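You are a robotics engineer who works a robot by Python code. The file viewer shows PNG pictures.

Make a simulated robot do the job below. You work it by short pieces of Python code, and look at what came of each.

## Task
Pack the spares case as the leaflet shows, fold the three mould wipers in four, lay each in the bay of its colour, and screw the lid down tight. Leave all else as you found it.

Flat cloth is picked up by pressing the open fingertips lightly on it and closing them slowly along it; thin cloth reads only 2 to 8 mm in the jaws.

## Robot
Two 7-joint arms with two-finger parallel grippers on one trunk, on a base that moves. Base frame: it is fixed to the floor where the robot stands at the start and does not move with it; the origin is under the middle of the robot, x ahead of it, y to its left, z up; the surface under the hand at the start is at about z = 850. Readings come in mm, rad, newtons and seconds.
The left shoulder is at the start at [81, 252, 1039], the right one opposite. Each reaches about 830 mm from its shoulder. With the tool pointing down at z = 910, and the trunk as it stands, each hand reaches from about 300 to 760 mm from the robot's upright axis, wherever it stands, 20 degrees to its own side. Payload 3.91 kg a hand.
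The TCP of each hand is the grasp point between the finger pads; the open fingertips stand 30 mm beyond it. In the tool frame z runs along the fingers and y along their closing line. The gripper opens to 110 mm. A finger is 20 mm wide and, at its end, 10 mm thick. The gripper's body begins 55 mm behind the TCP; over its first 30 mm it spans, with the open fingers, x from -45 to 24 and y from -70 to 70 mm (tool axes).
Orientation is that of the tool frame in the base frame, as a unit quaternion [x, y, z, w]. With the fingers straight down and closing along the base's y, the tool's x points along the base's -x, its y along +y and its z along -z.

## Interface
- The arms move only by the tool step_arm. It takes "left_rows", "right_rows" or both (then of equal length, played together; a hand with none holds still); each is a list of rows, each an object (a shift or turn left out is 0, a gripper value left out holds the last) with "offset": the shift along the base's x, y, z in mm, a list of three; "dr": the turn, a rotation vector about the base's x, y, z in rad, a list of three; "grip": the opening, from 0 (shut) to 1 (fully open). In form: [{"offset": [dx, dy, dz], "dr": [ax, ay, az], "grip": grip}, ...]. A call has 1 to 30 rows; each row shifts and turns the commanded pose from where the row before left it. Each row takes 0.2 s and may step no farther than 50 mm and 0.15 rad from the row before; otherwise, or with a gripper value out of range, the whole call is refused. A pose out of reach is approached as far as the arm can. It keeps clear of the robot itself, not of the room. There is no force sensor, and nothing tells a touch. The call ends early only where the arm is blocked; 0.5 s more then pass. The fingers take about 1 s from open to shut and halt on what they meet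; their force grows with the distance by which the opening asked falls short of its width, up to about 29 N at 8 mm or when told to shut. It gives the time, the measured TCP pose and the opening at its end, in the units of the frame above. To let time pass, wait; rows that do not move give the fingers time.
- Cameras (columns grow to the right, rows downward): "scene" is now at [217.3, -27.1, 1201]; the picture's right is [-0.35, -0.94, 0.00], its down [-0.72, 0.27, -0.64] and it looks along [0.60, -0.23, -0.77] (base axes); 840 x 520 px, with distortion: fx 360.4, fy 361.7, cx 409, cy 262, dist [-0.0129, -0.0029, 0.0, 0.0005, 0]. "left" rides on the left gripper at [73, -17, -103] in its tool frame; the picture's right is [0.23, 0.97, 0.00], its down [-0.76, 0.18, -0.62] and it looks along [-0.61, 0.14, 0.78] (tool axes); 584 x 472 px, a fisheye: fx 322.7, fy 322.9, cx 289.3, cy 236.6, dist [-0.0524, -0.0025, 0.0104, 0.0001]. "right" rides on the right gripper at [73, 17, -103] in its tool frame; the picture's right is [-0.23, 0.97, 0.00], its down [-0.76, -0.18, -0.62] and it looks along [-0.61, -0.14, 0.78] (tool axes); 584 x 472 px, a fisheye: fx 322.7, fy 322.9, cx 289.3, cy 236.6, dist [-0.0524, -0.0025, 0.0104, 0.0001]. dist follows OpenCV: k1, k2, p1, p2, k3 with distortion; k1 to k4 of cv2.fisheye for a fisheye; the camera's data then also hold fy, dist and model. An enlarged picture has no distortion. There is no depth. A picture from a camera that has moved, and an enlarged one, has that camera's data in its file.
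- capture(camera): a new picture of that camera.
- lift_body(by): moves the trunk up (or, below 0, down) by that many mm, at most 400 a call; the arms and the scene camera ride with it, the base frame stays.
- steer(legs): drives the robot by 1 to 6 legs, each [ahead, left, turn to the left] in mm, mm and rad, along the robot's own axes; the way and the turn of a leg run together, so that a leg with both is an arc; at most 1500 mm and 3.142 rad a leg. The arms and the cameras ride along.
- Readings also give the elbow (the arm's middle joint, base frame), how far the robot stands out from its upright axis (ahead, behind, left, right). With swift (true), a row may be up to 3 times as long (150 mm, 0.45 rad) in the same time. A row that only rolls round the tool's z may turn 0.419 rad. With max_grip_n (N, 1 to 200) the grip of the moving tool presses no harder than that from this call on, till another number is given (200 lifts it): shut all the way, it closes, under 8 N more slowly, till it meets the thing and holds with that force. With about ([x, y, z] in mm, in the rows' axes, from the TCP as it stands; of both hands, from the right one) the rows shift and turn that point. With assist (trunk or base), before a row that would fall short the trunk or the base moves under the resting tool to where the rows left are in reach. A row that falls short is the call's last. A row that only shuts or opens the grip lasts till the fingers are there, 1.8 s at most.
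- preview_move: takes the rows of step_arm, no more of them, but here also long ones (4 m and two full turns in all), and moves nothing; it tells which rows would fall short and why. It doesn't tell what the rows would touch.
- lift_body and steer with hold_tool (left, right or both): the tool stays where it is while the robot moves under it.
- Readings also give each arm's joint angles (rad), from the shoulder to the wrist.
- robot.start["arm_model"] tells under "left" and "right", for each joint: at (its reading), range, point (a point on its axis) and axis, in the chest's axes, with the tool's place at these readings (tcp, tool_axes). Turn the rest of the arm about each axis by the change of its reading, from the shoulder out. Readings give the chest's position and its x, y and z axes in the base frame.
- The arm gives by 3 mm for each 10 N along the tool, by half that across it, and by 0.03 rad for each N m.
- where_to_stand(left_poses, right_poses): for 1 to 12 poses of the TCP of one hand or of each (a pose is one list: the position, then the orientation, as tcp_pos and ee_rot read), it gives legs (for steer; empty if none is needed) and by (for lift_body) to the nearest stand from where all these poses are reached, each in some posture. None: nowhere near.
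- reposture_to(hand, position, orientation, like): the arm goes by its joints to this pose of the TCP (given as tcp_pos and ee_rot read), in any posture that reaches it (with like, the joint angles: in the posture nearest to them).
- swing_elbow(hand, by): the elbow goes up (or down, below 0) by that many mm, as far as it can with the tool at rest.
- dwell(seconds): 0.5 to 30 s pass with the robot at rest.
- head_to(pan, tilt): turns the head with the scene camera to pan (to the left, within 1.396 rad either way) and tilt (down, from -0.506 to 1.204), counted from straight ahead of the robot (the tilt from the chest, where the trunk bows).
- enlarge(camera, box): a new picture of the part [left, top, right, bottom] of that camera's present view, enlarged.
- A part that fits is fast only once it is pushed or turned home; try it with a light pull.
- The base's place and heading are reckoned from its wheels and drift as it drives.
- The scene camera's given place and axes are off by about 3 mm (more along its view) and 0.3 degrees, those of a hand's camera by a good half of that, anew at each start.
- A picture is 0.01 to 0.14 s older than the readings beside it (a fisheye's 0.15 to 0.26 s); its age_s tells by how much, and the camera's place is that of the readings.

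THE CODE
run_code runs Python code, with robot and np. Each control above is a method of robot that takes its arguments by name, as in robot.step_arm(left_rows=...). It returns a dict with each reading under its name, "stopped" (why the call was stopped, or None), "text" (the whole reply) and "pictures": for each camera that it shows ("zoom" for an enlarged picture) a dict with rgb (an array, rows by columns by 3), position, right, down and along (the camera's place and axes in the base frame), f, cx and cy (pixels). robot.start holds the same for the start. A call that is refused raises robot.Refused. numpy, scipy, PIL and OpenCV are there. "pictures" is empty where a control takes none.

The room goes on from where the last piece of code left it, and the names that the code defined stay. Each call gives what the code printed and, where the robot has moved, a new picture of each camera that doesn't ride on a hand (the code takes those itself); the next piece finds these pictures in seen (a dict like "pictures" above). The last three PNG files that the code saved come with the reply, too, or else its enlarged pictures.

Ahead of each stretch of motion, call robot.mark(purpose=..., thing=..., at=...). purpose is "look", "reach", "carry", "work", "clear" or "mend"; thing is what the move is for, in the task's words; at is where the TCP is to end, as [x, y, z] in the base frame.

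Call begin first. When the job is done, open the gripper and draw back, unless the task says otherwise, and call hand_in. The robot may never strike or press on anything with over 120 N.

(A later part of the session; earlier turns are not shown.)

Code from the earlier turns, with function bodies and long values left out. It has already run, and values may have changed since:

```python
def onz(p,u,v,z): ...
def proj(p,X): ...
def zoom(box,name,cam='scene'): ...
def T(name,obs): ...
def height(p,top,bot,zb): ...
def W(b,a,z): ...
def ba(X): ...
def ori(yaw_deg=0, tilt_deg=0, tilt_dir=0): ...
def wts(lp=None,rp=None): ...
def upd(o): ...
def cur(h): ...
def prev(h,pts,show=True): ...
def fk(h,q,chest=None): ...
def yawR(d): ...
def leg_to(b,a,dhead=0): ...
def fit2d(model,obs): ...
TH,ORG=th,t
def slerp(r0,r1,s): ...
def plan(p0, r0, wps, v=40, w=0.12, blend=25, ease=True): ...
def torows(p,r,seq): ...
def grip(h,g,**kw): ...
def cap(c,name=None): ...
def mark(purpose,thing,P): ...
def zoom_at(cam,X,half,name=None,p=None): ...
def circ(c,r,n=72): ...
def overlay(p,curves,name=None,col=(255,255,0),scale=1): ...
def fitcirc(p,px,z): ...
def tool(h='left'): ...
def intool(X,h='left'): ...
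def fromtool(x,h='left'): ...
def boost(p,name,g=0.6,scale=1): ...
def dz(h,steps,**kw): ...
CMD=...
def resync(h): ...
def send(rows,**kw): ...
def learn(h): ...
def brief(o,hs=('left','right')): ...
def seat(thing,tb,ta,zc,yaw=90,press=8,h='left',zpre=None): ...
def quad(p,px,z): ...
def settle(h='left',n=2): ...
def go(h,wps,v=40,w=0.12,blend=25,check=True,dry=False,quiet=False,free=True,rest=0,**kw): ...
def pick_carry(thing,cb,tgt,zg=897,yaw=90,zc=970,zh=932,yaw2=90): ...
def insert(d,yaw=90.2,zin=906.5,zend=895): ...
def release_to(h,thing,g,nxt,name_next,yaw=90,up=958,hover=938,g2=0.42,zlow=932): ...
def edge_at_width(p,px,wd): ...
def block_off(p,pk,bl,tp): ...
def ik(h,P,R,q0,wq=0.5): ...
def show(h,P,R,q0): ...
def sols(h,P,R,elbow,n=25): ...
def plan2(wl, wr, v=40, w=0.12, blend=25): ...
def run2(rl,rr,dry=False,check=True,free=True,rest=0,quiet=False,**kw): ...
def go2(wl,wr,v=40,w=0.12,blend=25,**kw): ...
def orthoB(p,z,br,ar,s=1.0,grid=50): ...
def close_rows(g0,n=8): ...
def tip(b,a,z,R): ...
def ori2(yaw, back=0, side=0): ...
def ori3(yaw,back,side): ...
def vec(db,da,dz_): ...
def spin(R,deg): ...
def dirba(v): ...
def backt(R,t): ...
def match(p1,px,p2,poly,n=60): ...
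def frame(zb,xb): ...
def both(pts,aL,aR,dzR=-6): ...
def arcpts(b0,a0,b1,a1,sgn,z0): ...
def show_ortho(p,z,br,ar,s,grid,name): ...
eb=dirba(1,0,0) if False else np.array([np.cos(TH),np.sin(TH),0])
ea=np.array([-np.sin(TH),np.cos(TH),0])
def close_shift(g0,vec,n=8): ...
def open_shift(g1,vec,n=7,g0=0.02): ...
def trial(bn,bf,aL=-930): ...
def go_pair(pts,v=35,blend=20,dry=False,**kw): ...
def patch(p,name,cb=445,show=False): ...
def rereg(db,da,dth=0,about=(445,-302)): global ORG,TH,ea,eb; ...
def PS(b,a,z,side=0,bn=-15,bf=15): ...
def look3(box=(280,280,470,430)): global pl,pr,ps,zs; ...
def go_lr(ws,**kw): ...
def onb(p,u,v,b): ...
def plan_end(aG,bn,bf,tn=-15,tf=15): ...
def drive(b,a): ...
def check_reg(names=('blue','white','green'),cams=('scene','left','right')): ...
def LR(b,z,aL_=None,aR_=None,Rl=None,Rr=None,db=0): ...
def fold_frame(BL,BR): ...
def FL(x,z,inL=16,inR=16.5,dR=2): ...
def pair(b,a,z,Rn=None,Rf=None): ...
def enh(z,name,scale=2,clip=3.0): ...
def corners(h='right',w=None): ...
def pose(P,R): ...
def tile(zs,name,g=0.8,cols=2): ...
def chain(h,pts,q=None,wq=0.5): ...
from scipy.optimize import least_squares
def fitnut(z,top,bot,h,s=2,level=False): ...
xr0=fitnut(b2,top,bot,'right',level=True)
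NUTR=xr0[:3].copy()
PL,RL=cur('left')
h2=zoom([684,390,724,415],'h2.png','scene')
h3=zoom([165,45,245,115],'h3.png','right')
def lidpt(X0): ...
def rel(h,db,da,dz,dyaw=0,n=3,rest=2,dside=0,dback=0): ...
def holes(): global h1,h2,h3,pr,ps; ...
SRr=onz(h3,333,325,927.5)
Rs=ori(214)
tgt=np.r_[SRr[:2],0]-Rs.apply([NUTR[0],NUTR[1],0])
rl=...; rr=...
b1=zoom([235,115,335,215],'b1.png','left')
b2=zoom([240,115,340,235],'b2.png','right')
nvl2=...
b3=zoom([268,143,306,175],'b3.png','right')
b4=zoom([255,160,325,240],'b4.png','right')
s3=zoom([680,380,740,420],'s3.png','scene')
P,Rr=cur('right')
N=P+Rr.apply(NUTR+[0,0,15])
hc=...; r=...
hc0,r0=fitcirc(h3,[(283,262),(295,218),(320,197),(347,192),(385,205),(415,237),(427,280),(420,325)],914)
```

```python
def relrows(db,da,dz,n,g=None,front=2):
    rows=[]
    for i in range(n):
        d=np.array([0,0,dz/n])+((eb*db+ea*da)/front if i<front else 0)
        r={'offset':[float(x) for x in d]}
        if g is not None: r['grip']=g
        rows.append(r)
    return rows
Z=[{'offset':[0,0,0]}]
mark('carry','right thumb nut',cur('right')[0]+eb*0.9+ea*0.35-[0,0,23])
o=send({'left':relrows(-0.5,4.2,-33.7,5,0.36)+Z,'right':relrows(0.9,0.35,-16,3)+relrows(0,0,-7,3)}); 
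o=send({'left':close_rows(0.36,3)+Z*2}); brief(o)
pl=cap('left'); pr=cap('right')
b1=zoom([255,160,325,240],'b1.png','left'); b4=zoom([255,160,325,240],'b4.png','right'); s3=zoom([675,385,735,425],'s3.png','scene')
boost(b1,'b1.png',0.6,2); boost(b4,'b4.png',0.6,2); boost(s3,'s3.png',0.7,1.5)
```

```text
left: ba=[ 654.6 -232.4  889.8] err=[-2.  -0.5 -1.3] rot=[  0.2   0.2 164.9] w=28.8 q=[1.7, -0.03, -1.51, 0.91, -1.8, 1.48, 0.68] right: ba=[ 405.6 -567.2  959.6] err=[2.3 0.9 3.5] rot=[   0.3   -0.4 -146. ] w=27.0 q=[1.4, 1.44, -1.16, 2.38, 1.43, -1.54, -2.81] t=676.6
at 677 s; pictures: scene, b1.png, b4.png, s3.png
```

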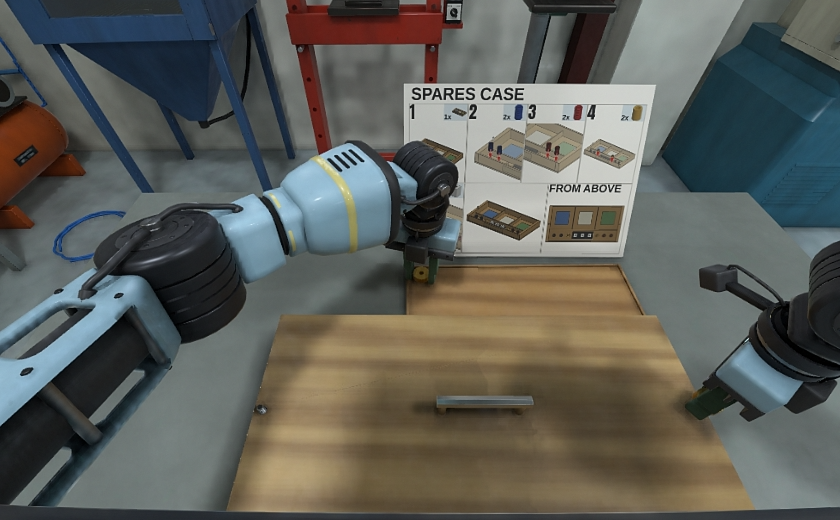

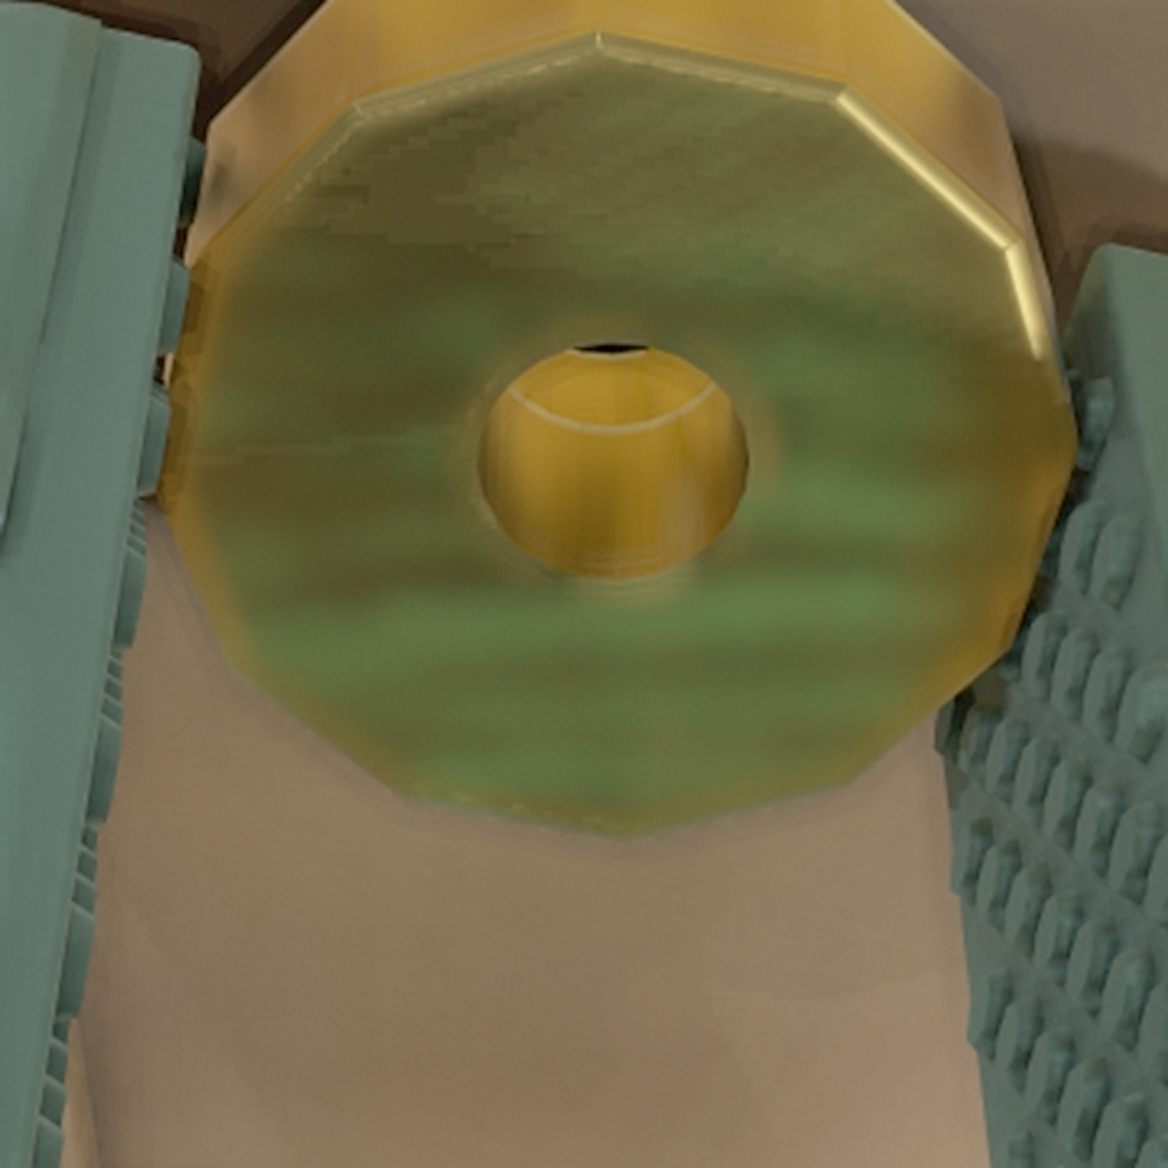

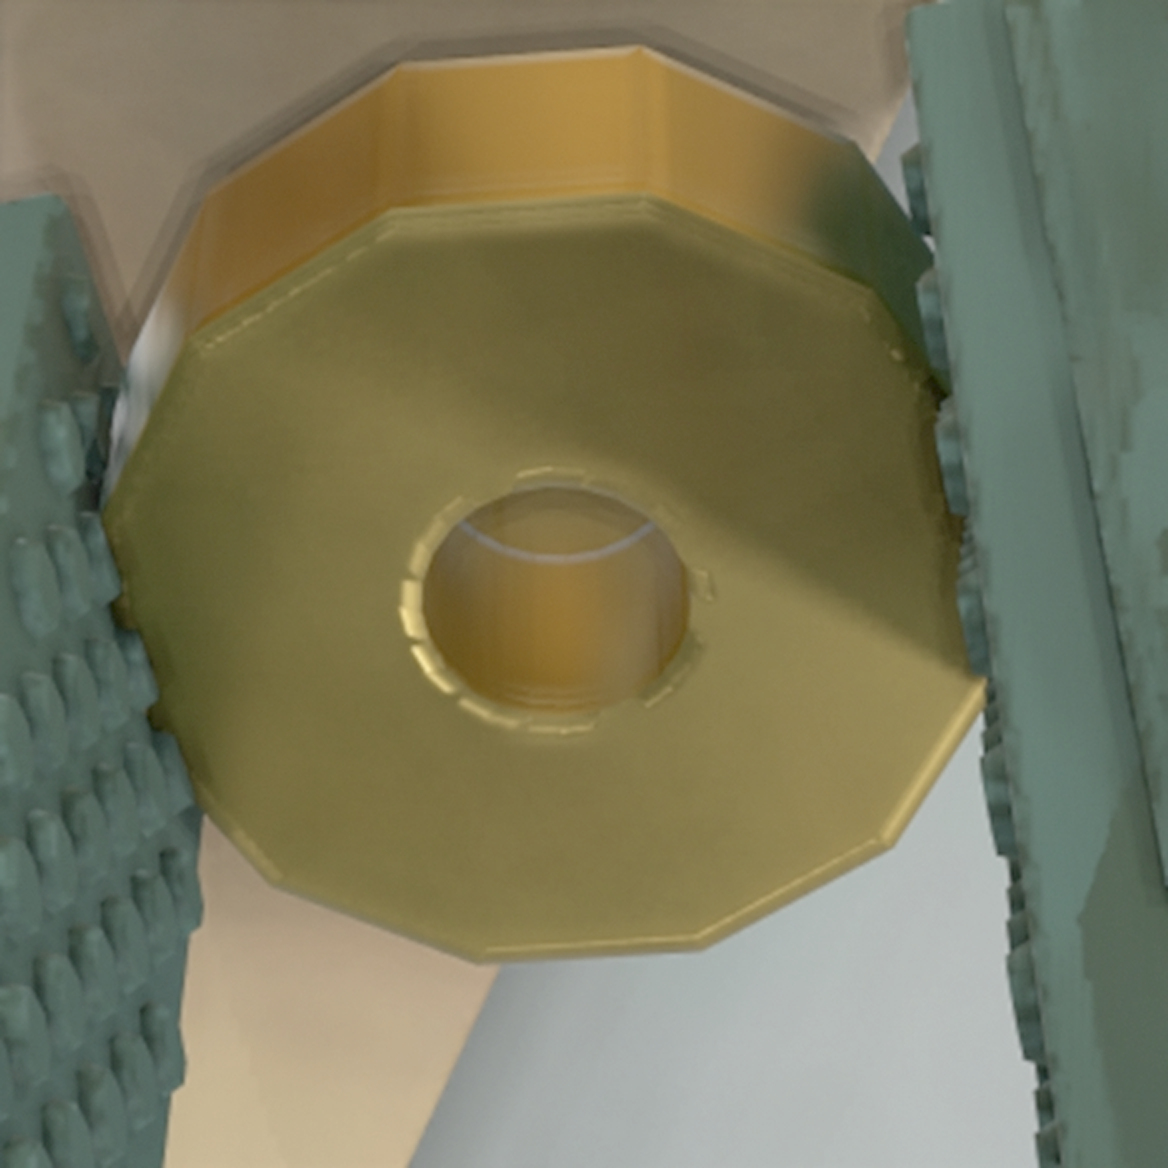

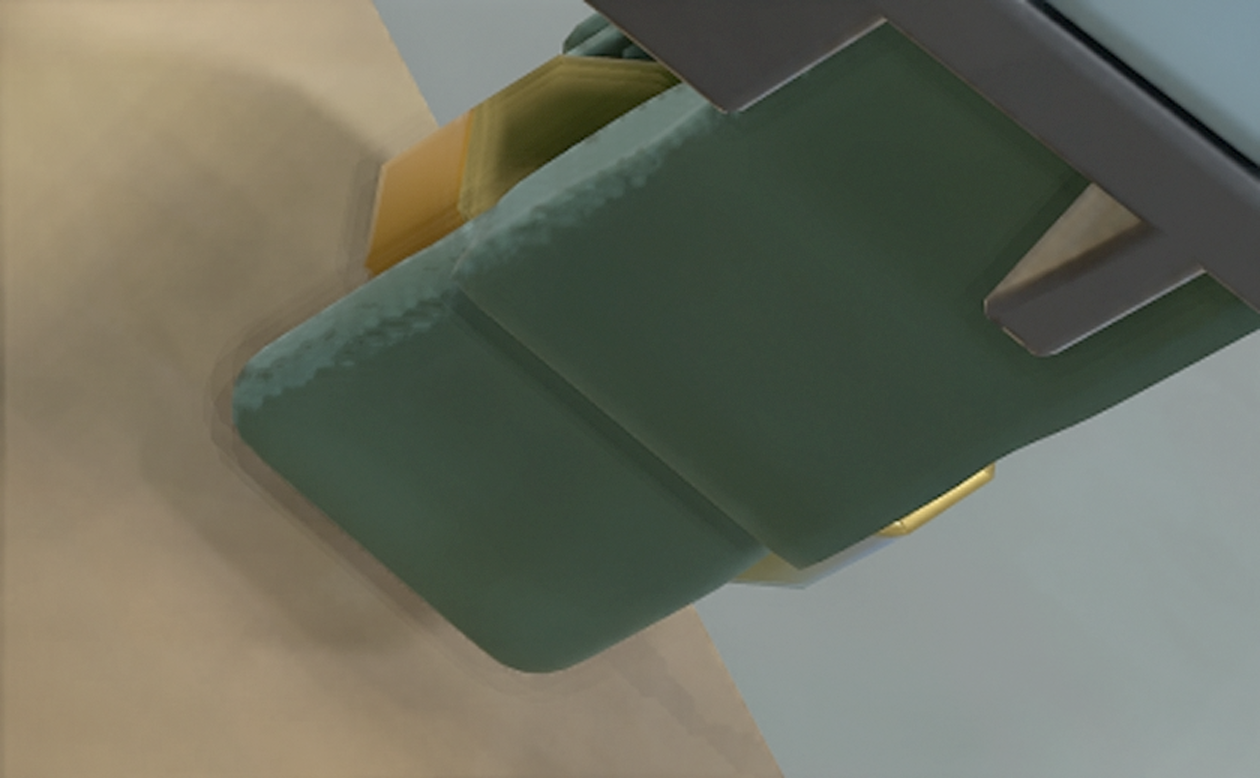

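```python
top={0:(598,33),1:(843,90),2:(1015,242),3:(1078,440),4:(1010,650),5:(850,783),6:(625,840),7:(405,797),8:(232,667),9:(157,490),11:(357,105)}
xl0=fitnut(b1,top,{2:(998,100),10:(208,128)},'left',level=True); NUTL=xl0[:3].copy()
so=robot.enlarge(camera='scene',box=[680,380,740,420])['pictures']['zoom']
P,Rr=cur('right')
Ph=W(402.3,-568.5,978.9)
def vert(k_,dz): 
    an=xr0[5]+np.radians(30*k_); return NUTR+[15*np.cos(an),15*np.sin(an),dz]
for k_ in range(12): print(k_,np.round(proj(s3,P+Rr.apply(vert(k_,0)))[0]*1.5),np.round(proj(s3,P+Rr.apply(vert(k_,10)))[0]*1.5))
pr=cap('right'); boost(pr,'r.png',0.7,2)
e1=zoom([240,115,340,235],'e1.png','right'); e2=zoom([240,190,340,290],'e2.png','right'); tile([b2,e1,e2],'t.png',0.7,3)
```

```text
top centre in tool [1.32, -0.04, 19.85] tilt deg [0.0, 0.0] angle -15.4 rms 1.85
0 [428.  75.] [335. 135.]
1 [512.  23.] [417.  84.]
2 [639.  33.] [543.  94.]
3 [779. 102.] [679. 162.]
4 [896. 213.] [793. 272.]
5 [957. 339.] [852. 396.]
6 [945. 445.] [839. 501.]
7 [860. 501.] [755. 556.]
8 [726. 490.] [623. 546.]
9 [581. 416.] [482. 472.]
10 [466. 300.] [370. 358.]
11 [411. 175.] [317. 235.]
at 677 s; pictures: e1.png, e2.png, t.png
```

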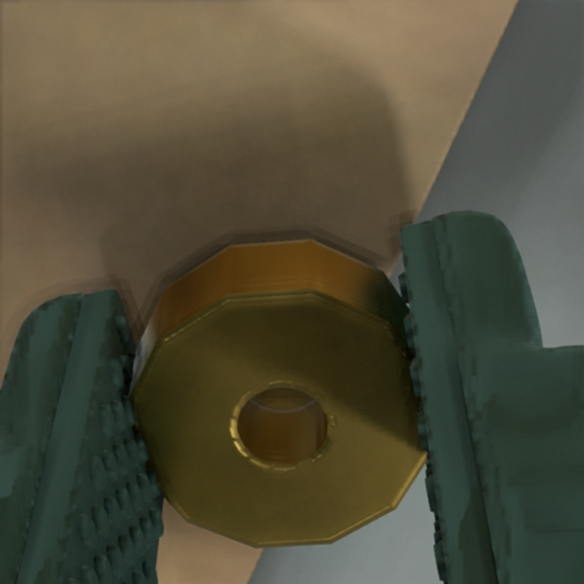

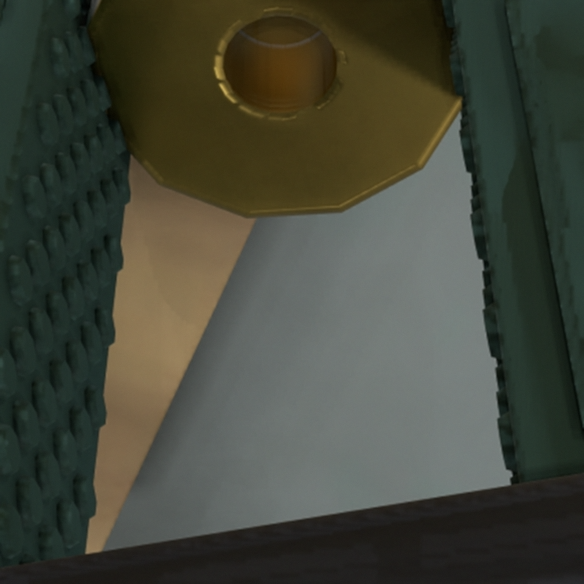

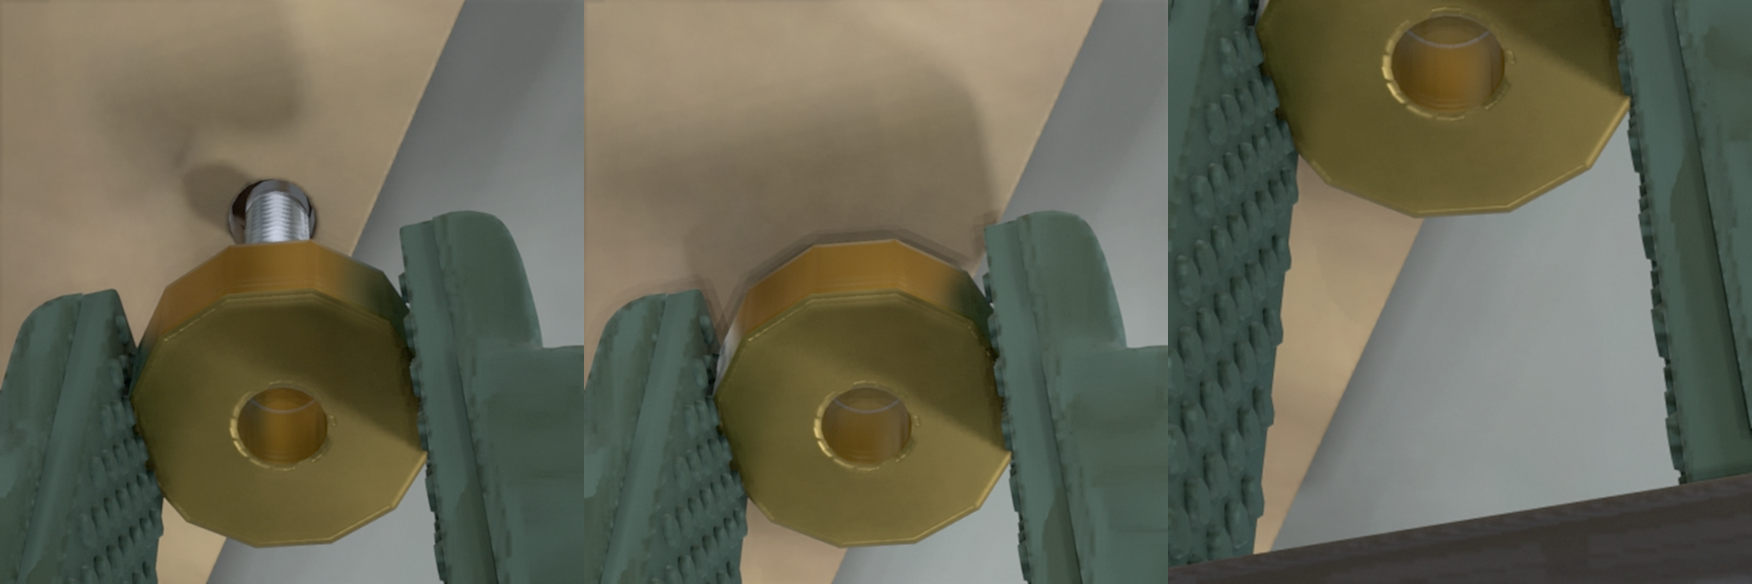

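```python
Ph_=Ph
feats=[(vert(1,0),(690,58),(565,55)),(vert(0,10),(500,175),(380,168)),(vert(6,0),(1150,490),(994,470)),(vert(7,10),(950,610),(803,588))]
edge0=[onz(b2,u,v,914) for u,v in [(464,0),(353,255),(208,582)]]; print([ba(x) for x in edge0])
e0=np.array([ba(x) for x in edge0]); ln=np.polyfit(e0[:,0],e0[:,1],1)
def f(d):
    D=eb*d[0]+ea*d[1]+np.array([0,0,d[2]]); r=[]
    for X,u0,u1 in feats:
        X0=onz(so,u0[0]/1.5,u0[1]/1.5,(Ph_+Rr.apply(X))[2]); r+=list((proj(s3,X0+D)[0]-np.array(u1)/1.5)/10)
    cam=dict(b2); cam['position']=np.array(b2['position'])+D
    for u,v in [(518,0),(418,210),(248,583)]:
        q=ba(onz(cam,u,v,914)); r.append(q[1]-np.polyval(ln,q[0]))
    return np.array(r)
s=least_squares(f,[0,0,-20.]); print(s.x,np.round(s.fun,2).tolist())
```

```text
[array([ 433.6, -578.2,  914. ]), array([ 400.9, -578.3,  914. ]), array([ 345.6, -578.1,  914. ])]
[  2.3   0.5 -19.5] [-0.25, -0.05, 0.08, -0.14, 0.01, 0.21, 0.13, -0.03, -0.13, 0.17, -0.07]
at 677 s; pictures: none, as the robot has not moved
```

```python
resync('left'); PL,RLn=cur('left'); Rl=ori(243)
tl=W(401.5,-29.5,0)-Rl.apply([NUTL[0],NUTL[1],0]); tl[2]=927.5+NUTL[2]+15+30
mark('carry','thumb nuts',tl-[0,0,32])
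rl=torows(*CMD['left'],plan(*CMD['left'],[(PL+[0,0,55],RLn,None),(W(560,-160,1005),ori(195),None),(tl,Rl,None)],v=[18,30,30],w=0.145,blend=35))+Z*2
rr=[{'offset':[0,0,2.2]},{'offset':[float(x) for x in -eb*0.8]},{'offset':[float(x) for x in -eb*0.8-ea*0.15]}]+Z+[{'offset':[0,0,-1.1]}]*2
print(len(rl)); run2(rl,rr+Z*(len(rl)-len(rr)),free=False)
pl=cap('left'); pr=cap('right')
b1=zoom([240,95,340,225],'b1.png','left'); e1=zoom([240,115,340,235],'e1.png','right'); s3=zoom([675,385,735,425],'s3.png','scene')
tile([b1,e1],'t.png',0.7); boost(s3,'s3.png',0.7,1.5)
```

```text
18
left: ba=[400.9 -30.  994.7] err=[0.  0.7 2.4] rot=[  -0.1    0.1 -117. ] w=28.8 q=[1.66, 0.86, -1.3, 2.43, -1.64, 1.75, 2.64] t=681.1
right: ba=[ 403.7 -566.8  958.8] err=[2.  1.5 2.7] rot=[   0.3   -0.4 -146. ] w=27.0 q=[1.39, 1.45, -1.16, 2.38, 1.43, -1.53, -2.81] t=681.1
at 681 s; pictures: scene, e1.png, t.png, s3.png
```

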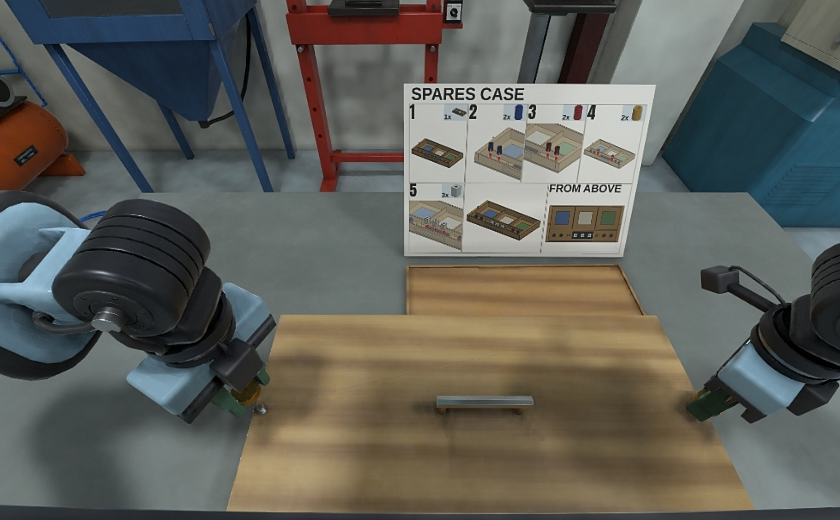

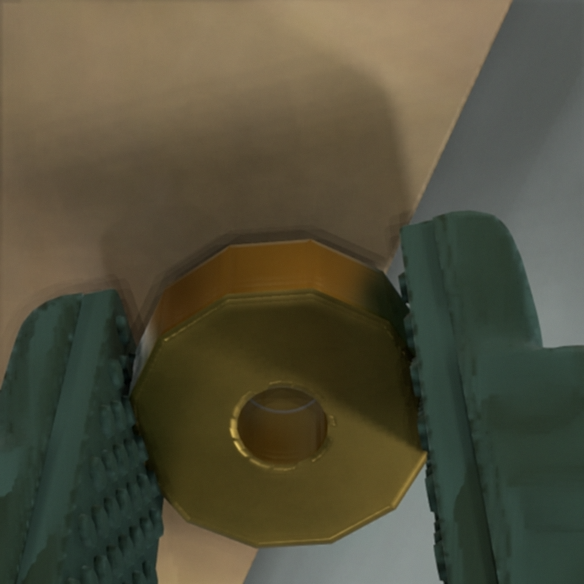

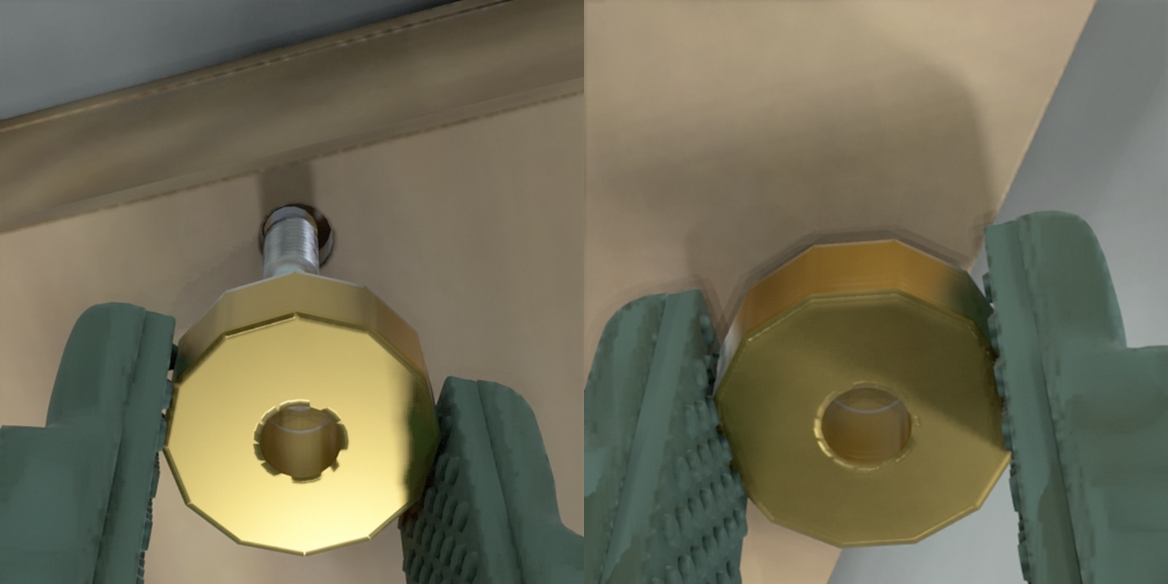

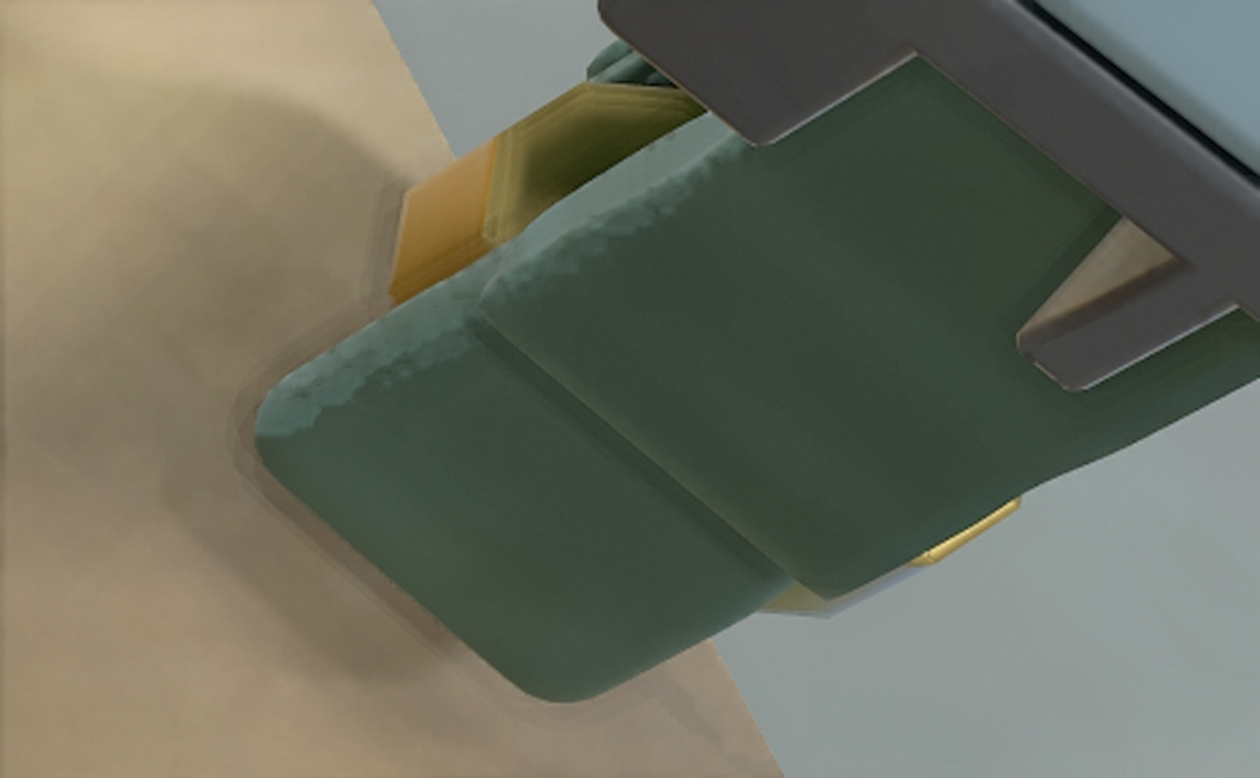

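```python
def solveR(now,edge):
    def f(d):
        D=eb*d[0]+ea*d[1]+np.array([0,0,d[2]]); r=[]
        for (X,u0,_),u1 in zip(feats,now):
            X0=onz(so,u0[0]/1.5,u0[1]/1.5,(Ph_+Rr0.apply(X))[2]); r+=list((proj(s3,X0+D)[0]-np.array(u1)/1.5)/10)
        cam=dict(b2); cam['position']=np.array(b2['position'])+D
        for u,v in edge:
            q=ba(onz(cam,u,v,914)); r.append(q[1]-np.polyval(ln,q[0]))
        return np.array(r)
    s=least_squares(f,[0,0,-20.]); print(s.x,np.round(s.fun,2).tolist())
Rr0=Rr
solveR([(588,83),(404,195),(1020,500),(828,617)],[(512,0),(413,210),(243,583)])
b3=zoom([270,130,312,168],'b3.png','left'); s4=zoom([235,380,295,420],'s4.png','scene'); boost(b3,'b3.png',0.7,1.5); boost(s4,'s4.png',0.7,1.5)
```

```text
[  0.6  -0.  -19.5] [-0.19, -0.09, 0.01, -0.12, 0.0, 0.19, 0.14, 0.01, -0.13, 0.12, -0.02]
at 681 s; pictures: b3.png, s4.png
```

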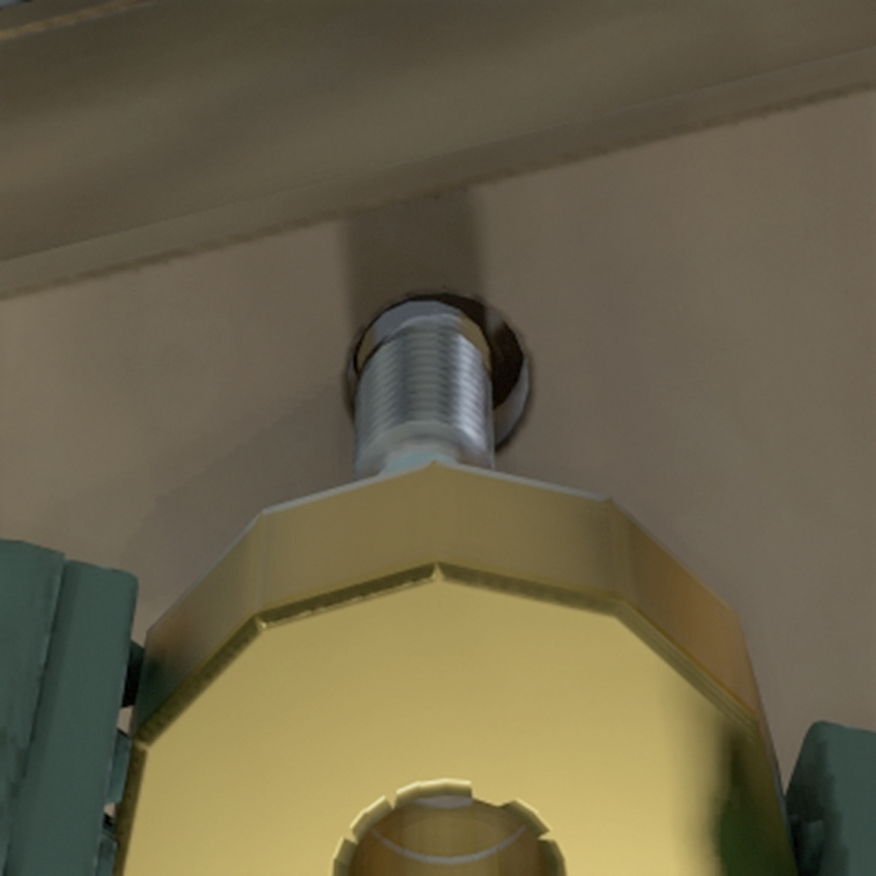

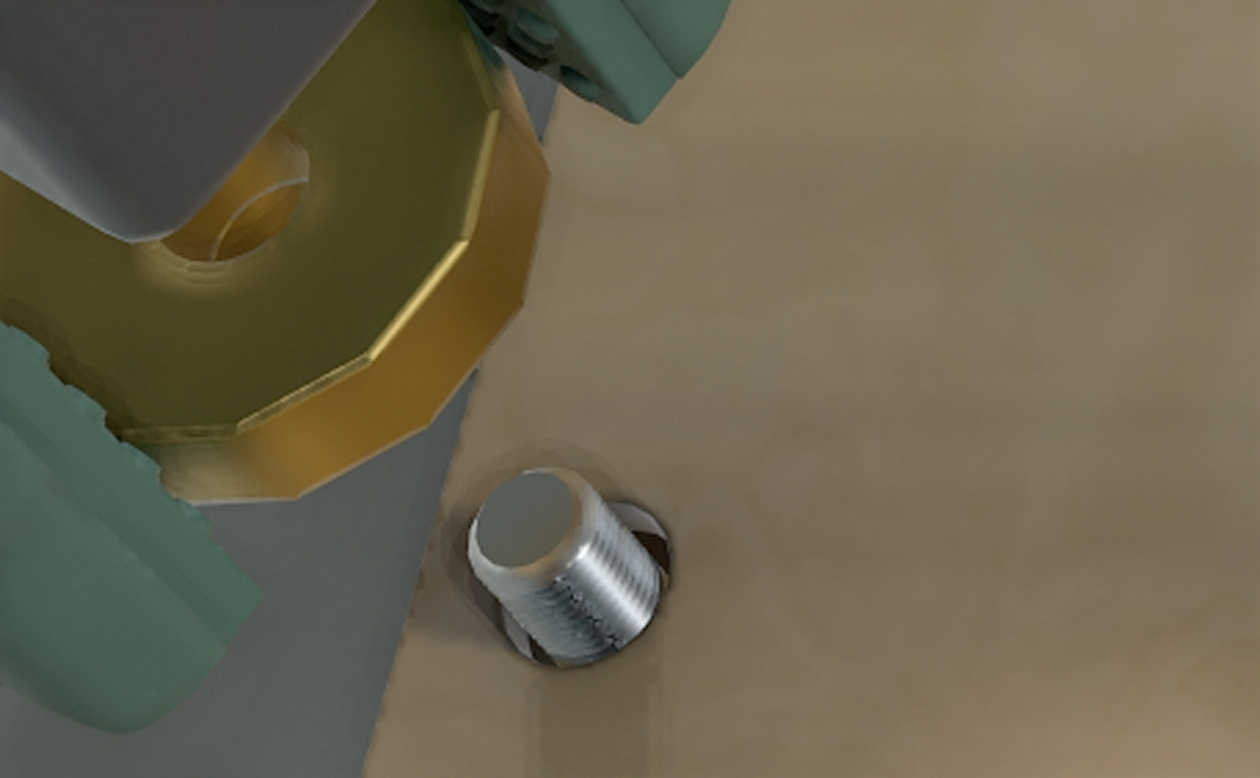

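```python
zt=928.3
St=onz(h2,412,278,zt); print('stud by scene',ba(St))
cs=[]
for (X,_,_),uv in zip(feats,[(588,83),(404,195),(1020,500),(828,617)]):
    off=Rr0.apply(X-NUTR); Q=onz(s3,uv[0]/1.5,uv[1]/1.5,zt+15+off[2]); cs.append(ba(Q-off)-ba(St))
print(np.round(cs,1))
# left
P,Rr=cur('left'); N=P+Rr.apply(NUTL+[0,0,15]); print('left nut bottom',ba(N))
for zz in (926.5,927.5,928.5): print(zz,'stud top',ba(onz(b3,425/1.5,497/1.5,zz)),'foot',ba(onz(b3,423/1.5,378/1.5,zz-13.5)))
StL=onz(s4,527/1.5,519/1.5,zt)
def vertL(k_,dz):
    an=xl0[5]+np.radians(30*k_); return NUTL+[15*np.cos(an),15*np.sin(an),dz]
for k_ in range(12): print(k_,np.round(proj(s4,P+Rr.apply(vertL(k_,0)))[0]*1.5),np.round(proj(s4,P+Rr.apply(vertL(k_,10)))[0]*1.5))
print('StL scene',ba(StL))
```

```text
stud by scene [ 397.6 -569.6  928.3]
[[ 1.7  0.2 15. ]
 [ 1.7  0.5 15. ]
 [ 2.4  0.3 15. ]
 [ 2.   0.5 15. ]]
left nut bottom [401.4 -28.8 959.9]
926.5 stud top [401.6 -30.1 926.5] foot [401.8 -28.8 913. ]
927.5 stud top [401.7 -29.7 927.5] foot [401.9 -28.4 914. ]
928.5 stud top [401.8 -29.3 928.5] foot [402. -28. 915.]
0 [-41. 128.] [ 22. 197.]
1 [58. 12.] [119.  82.]
2 [192. -58.] [250.  13.]
3 [327. -65.] [382.   5.]
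4 [428.  -8.] [482.  62.]
5 [469. 101.] [523. 170.]
6 [439. 233.] [494. 301.]
7 [342. 355.] [400. 421.]
8 [204. 431.] [264. 496.]
9 [ 62. 439.] [126. 504.]
10 [-41. 376.] [ 24. 442.]
11 [-78. 262.] [-13. 329.]
StL scene [398.8 -33.8 928.3]
at 681 s; pictures: none, as the robot has not moved
```

```python
cam0=np.array(so['position']); d=St-cam0; perp=np.array([-d[1],d[0],0]); perp/=np.linalg.norm(perp); print('perp in case',perp@eb,perp@ea)
e=[onz(so,u/1.5,v/1.5,918)@perp for u,v in [(470,652),(528,617),(325,563),(418,508)]]; print(np.round(e,2).tolist(), 'stud by h2',St@perp)
axis=np.mean(e)
cs=[]
for X,u0,_ in feats:
    off=Rr0.apply(X-NUTR); Q=onz(so,u0[0]/1.5,u0[1]/1.5,zt+34.5+off[2]); cs.append((Q-off)@perp-axis)
print('hover offset along perp',np.round(cs,2).tolist())
cs=[]
for (k_,dz),uv in [((5,0),(497,112)),((6,0),(468,242)),((7,0),(370,360)),((8,0),(237,428)),((5,10),(550,173)),((6,10),(524,303)),((7,10),(430,422)),((8,10),(298,498))]:
    off=Rr.apply(vertL(k_,dz)-NUTL); Q=onz(s4,uv[0]/1.5,uv[1]/1.5,zt+47.4+off[2]); cs.append(ba(Q-off)-ba(StL))
print(np.round(cs,1), np.mean(cs,0))
d=StL-cam0; print('left view dir',d@eb,d@ea,d[2]); print('left cam',ba(b3['position']))
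```

```text
perp in case 0.9193482248283691 0.39344483921501194
[128.85, 128.93, 136.44, 136.56] stud by h2 132.92786188948617
hover offset along perp [1.47, 1.55, 1.83, 1.65]
[[ 1.7  2.9 47.4]
 [ 1.9  2.9 47.4]
 [ 2.1  3.  47.4]
 [ 2.6  2.8 47.4]
 [ 2.2  3.1 47.4]
 [ 2.2  2.9 47.4]
 [ 2.3  2.9 47.4]
 [ 2.3  2.7 47.4]] [ 2.1  2.9 47.4]
left view dir 153.5981326673613 179.4628430022095 -437.4000000000001
left cam [ 419.4   43.1 1096.7]
at 681 s; pictures: none, as the robot has not moved
```

```python
for h,p in (('left',pl),('right',pr)):
    P,Rr=cur(h); print(h,'camera in tool by ST',np.round(Rr.inv().apply(np.array(p['position'])-P),2).tolist(), np.round(Rr.inv().apply(np.array(p['along'])),4).tolist())
print('hover',np.round(Rr0.inv().apply(np.array(b2['position'])-Ph_),2).tolist())
def nutworld(z,top,bot={},s=1,z0=960):
    def f(x):
        r=[]
        for d,dz in ((top,0),(bot,10)):
            for k_,uv in d.items():
                an=x[3]-np.radians(30*k_); r+=list(proj(z,x[:3]+[15*np.cos(an),15*np.sin(an),-dz])[0]-np.array(uv)/s)
        return np.array(r)
    c0=onz(z,*(np.mean(list(top.values()),0)/s),z0)
    best=min((least_squares(f,np.r_[c0,a0]) for a0 in np.arange(0,6.3,0.8)),key=lambda r:r.cost)
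    print('nut top',ba(best.x[:3]),'angle',round((np.degrees(best.x[3]-TH))%360,1),'rms',round(np.sqrt(np.mean(best.fun**2)),2)); return best.x
xw=nutworld(b2,{0:(223,296),1:(314,291),2:(393,322),5:(396,510),6:(332,545),7:(255,548),8:(186,521),10:(133,400),11:(163,335)},{0:(232,246),1:(311,240),2:(384,270),11:(167,287)})
print('hole',ba(onz(b2,272,217,xw[2]-48.2)))
xwl=nutworld(b1,{0:(296,314),1:(371,331),2:(428,382),5:(380,539),6:(304,555),7:(232,541),8:(186,505),9:(164,448),10:(178,385),11:(222,337)},{0:(296,271),1:(365,287),11:(226,291)},z0=975)
for D in (45,47.4,50): print(D,'stud',ba(onz(b3,425/1.5,500/1.5,xwl[2]-D)))
```

```text
left camera in tool by ST [73.44, -17.04, -101.99] [-0.6072, 0.1435, 0.7815]
right camera in tool by ST [71.41, 17.66, -103.67] [-0.609, -0.1435, 0.7801]
hover [74.35, 18.04, -103.46]
nut top [ 402.3 -568.4  961.5] angle 39.8 rms 1.93
hole [ 401.7 -567.2  913.3]
nut top [403.3 -27.6 973.5] angle 78.1 rms 3.04
45 stud [401.7 -29.4 928.5]
47.4 stud [401.5 -30.5 926.1]
50 stud [401.2 -31.6 923.5]
at 681 s; pictures: none, as the robot has not moved
```

```python
rr=[{'offset':[0,0,2.6]},{'offset':[float(x) for x in -eb*1.0]},{'offset':[float(x) for x in -eb*1.0+ea*0.1]}]+Z+[{'offset':[0,0,-1.3]}]*2+Z*2
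rl=relrows(-1.95,-2.9,-29,5)+Z*3
o=send({'left':rl,'right':rr}); brief(o)
s3=zoom([675,385,735,425],'s3.png','scene'); s4=zoom([235,385,295,425],'s4.png','scene')
boost(s3,'s3.png',0.7,1.5); boost(s4,'s4.png',0.7,1.5)
b1=zoom([240,95,340,225],'b1.png','left'); e1=zoom([240,115,340,235],'e1.png','right'); tile([b1,e1],'t.png',0.7)
boost(s3,'s3b.png',0.7,1.5); boost(s4,'s4b.png',0.7,1.5)
```

```text
left: ba=[400.5 -36.  963.6] err=[ 1.5 -2.4  0.3] rot=[   0.    0. -117.] w=28.8 q=[1.61, 0.85, -1.37, 2.42, -1.74, 1.7, 2.64] right: ba=[ 401.6 -567.3  957.3] err=[1.9 0.9 1.2] rot=[   0.3   -0.4 -146. ] w=27.0 q=[1.38, 1.46, -1.16, 2.39, 1.43, -1.52, -2.81] t=682.7
at 683 s; pictures: scene, t.png, s3b.png, s4b.png
```

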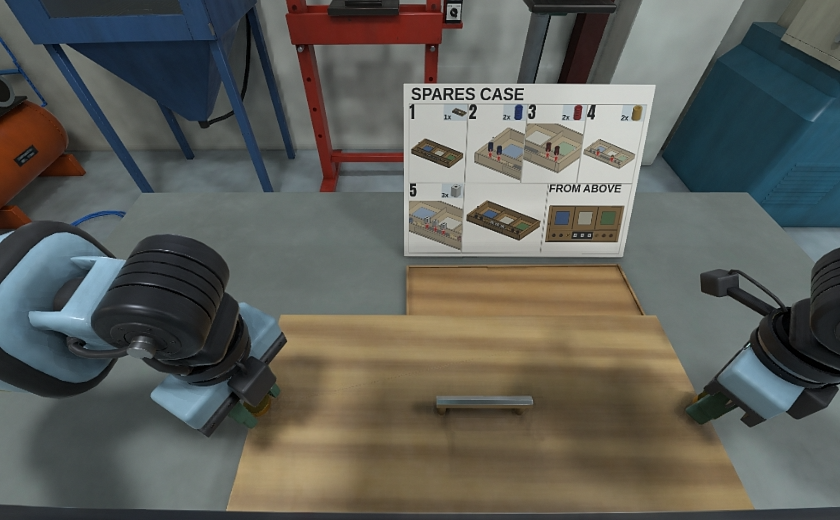

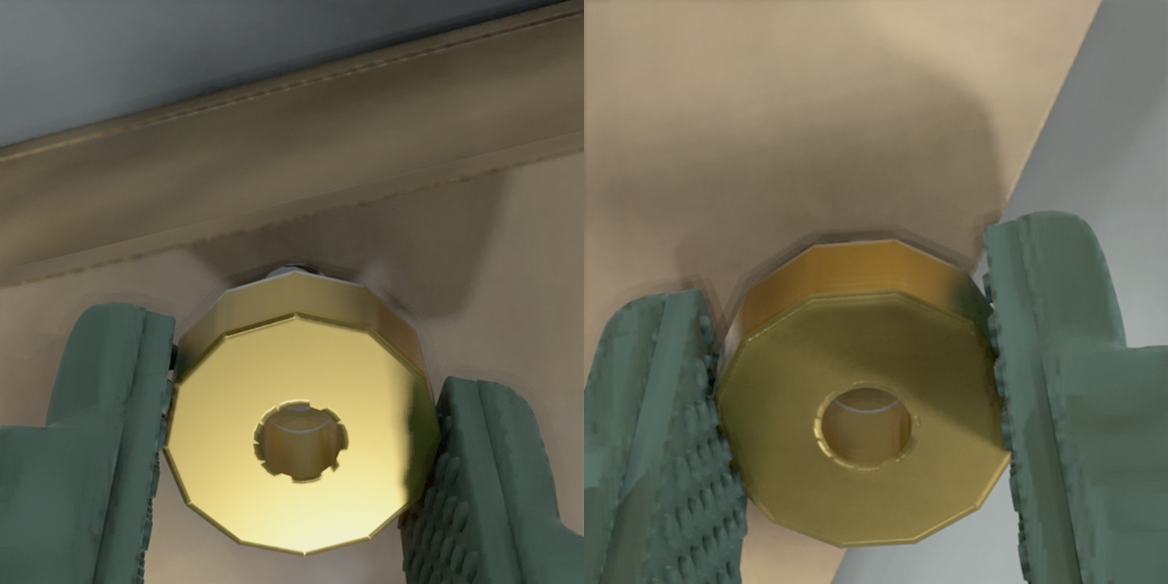

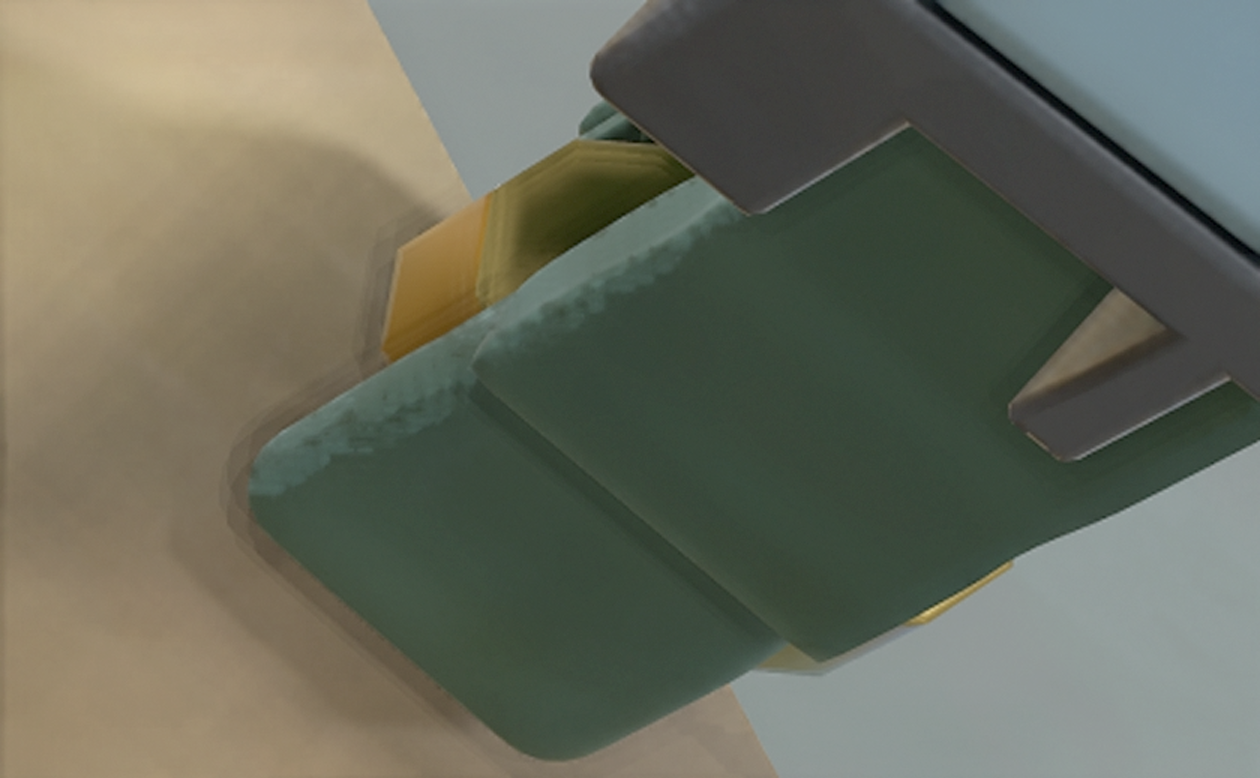

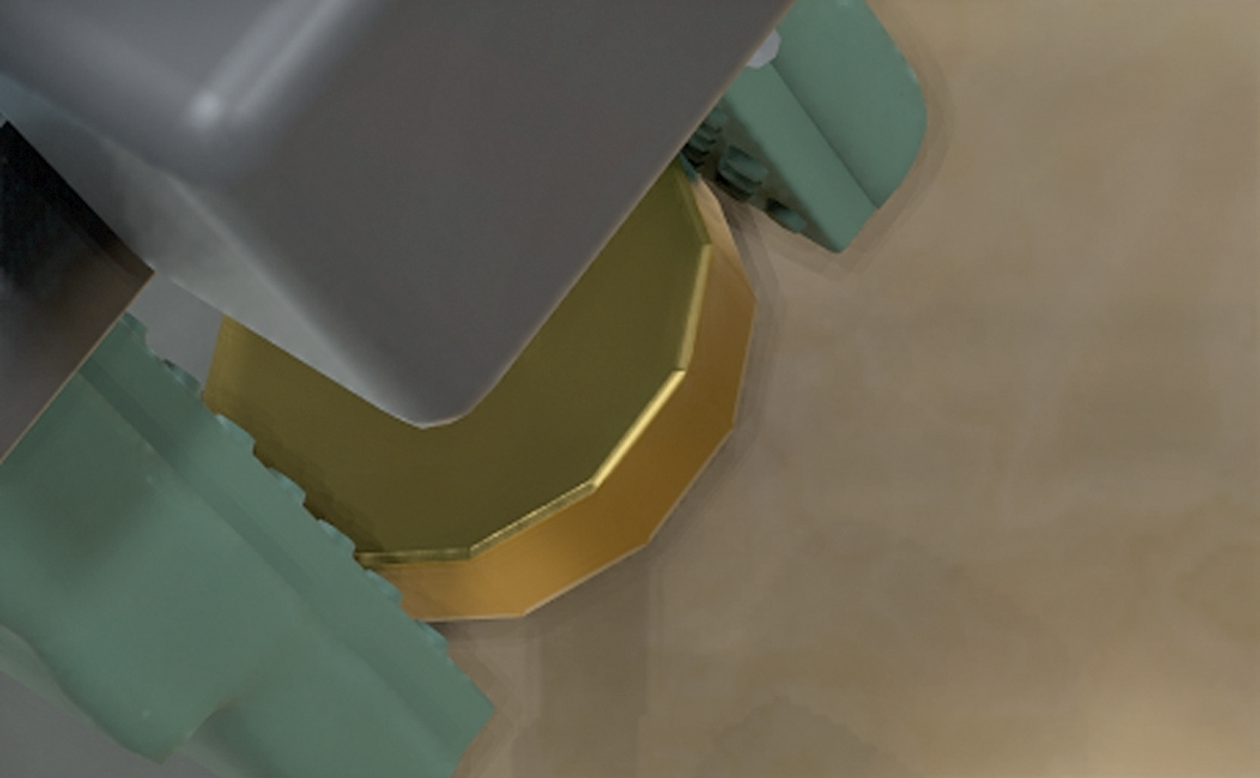

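```python
solveR([(580,140),(398,251),(1012,563),(822,675)],[(517,0),(418,210),(246,583)])
RLs=cur('left')[1]
for D in (17,18.4,20):
    cs=[]
    for (k_,dz),uv in [((5,0),(708,246)),((6,0),(683,371)),((7,0),(594,486)),((8,0),(470,552)),((5,10),(755,298)),((6,10),(732,428)),((7,10),(648,543)),((8,10),(524,616))]:
        off=RLs.apply(vertL(k_,dz)-NUTL); Q=onz(s4,uv[0]/1.5,uv[1]/1.5,zt+D+off[2]); cs.append(ba(Q-off)-ba(StL))
    print(np.mean(cs,0))
b3n=zoom([270,130,312,168],'b3n.png','left'); boost(b3n,'b3n.png',0.7,1.5)
xwl2=nutworld(b1,{0:(296,314),1:(371,331),2:(428,382),5:(380,539),6:(304,555),7:(232,541),8:(186,505),9:(164,448),10:(178,385),11:(222,337)},{0:(296,271),1:(365,287),11:(226,291)},z0=945)
```

```text
[ -2.   -0.3 -22.2] [-0.1, -0.02, -0.02, -0.05, 0.04, -0.01, 0.06, 0.08, -0.14, 0.06, 0.06]
[ 0.3 -1.  17. ]
[-0.2 -1.6 18.4]
[-0.8 -2.2 20. ]
nut top [402.2 -32.2 943.1] angle 78.2 rms 3.05
at 683 s; pictures: b3n.png
```

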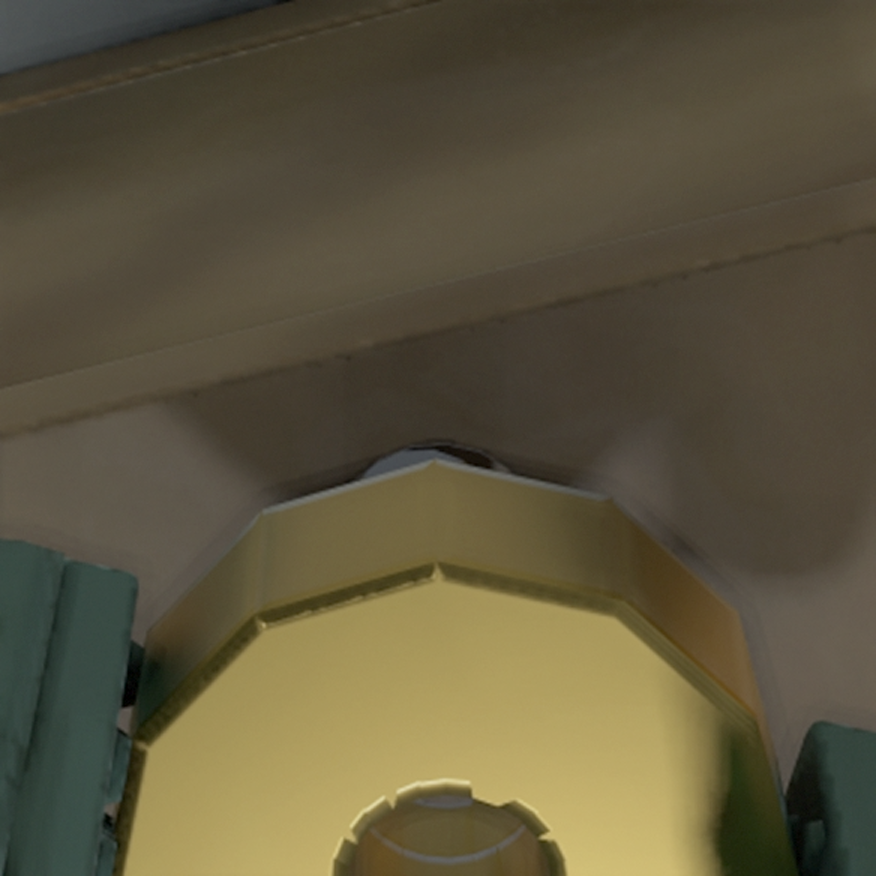

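```python
rim0=onz(b3,437/1.5,291/1.5,xwl[2]-47.4-13.5); st0=onz(b3,425/1.5,500/1.5,xwl[2]-47.4)
for D in (16,17,18.4,20):
    rim1=onz(b3n,437/1.5,440/1.5,xwl2[2]-D-13.5); print(D,ba(xwl2[:3])-ba(rim1+st0-rim0))
```

```text
16 [ 0.9 -1.5 16. ]
17 [ 1.  -1.1 17. ]
18.4 [ 1.2 -0.5 18.4]
20 [ 1.3  0.2 20. ]
at 683 s; pictures: none, as the robot has not moved
```

```python
rl=relrows(-0.6,1.05,0,1,front=1)+Z+relrows(0,0,-6,3)+Z*2
rr=Z*2+relrows(0,0,-3,3)+Z*2
o=send({'left':rl,'right':rr}); brief(o)
s3=zoom([675,385,735,425],'s3.png','scene'); s4=zoom([235,385,295,425],'s4.png','scene')
b1=zoom([240,95,340,225],'b1.png','left'); e1=zoom([240,115,340,235],'e1.png','right'); tile([b1,e1],'t.png',0.7)
boost(s3,'s3b.png',0.7,1.5); boost(s4,'s4b.png',0.7,1.5)
```

```text
left: ba=[400.6 -32.6 958. ] err=[ 2.2 -0.   0.7] rot=[  -0.1    0.1 -117. ] w=28.8 q=[1.6, 0.86, -1.37, 2.42, -1.76, 1.7, 2.63] right: ba=[ 401.5 -567.9  953.4] err=[1.8 0.3 0.3] rot=[   0.3   -0.4 -146. ] w=27.0 q=[1.38, 1.46, -1.17, 2.39, 1.41, -1.51, -2.81] t=684.2
at 684 s; pictures: scene, t.png, s3b.png, s4b.png
```

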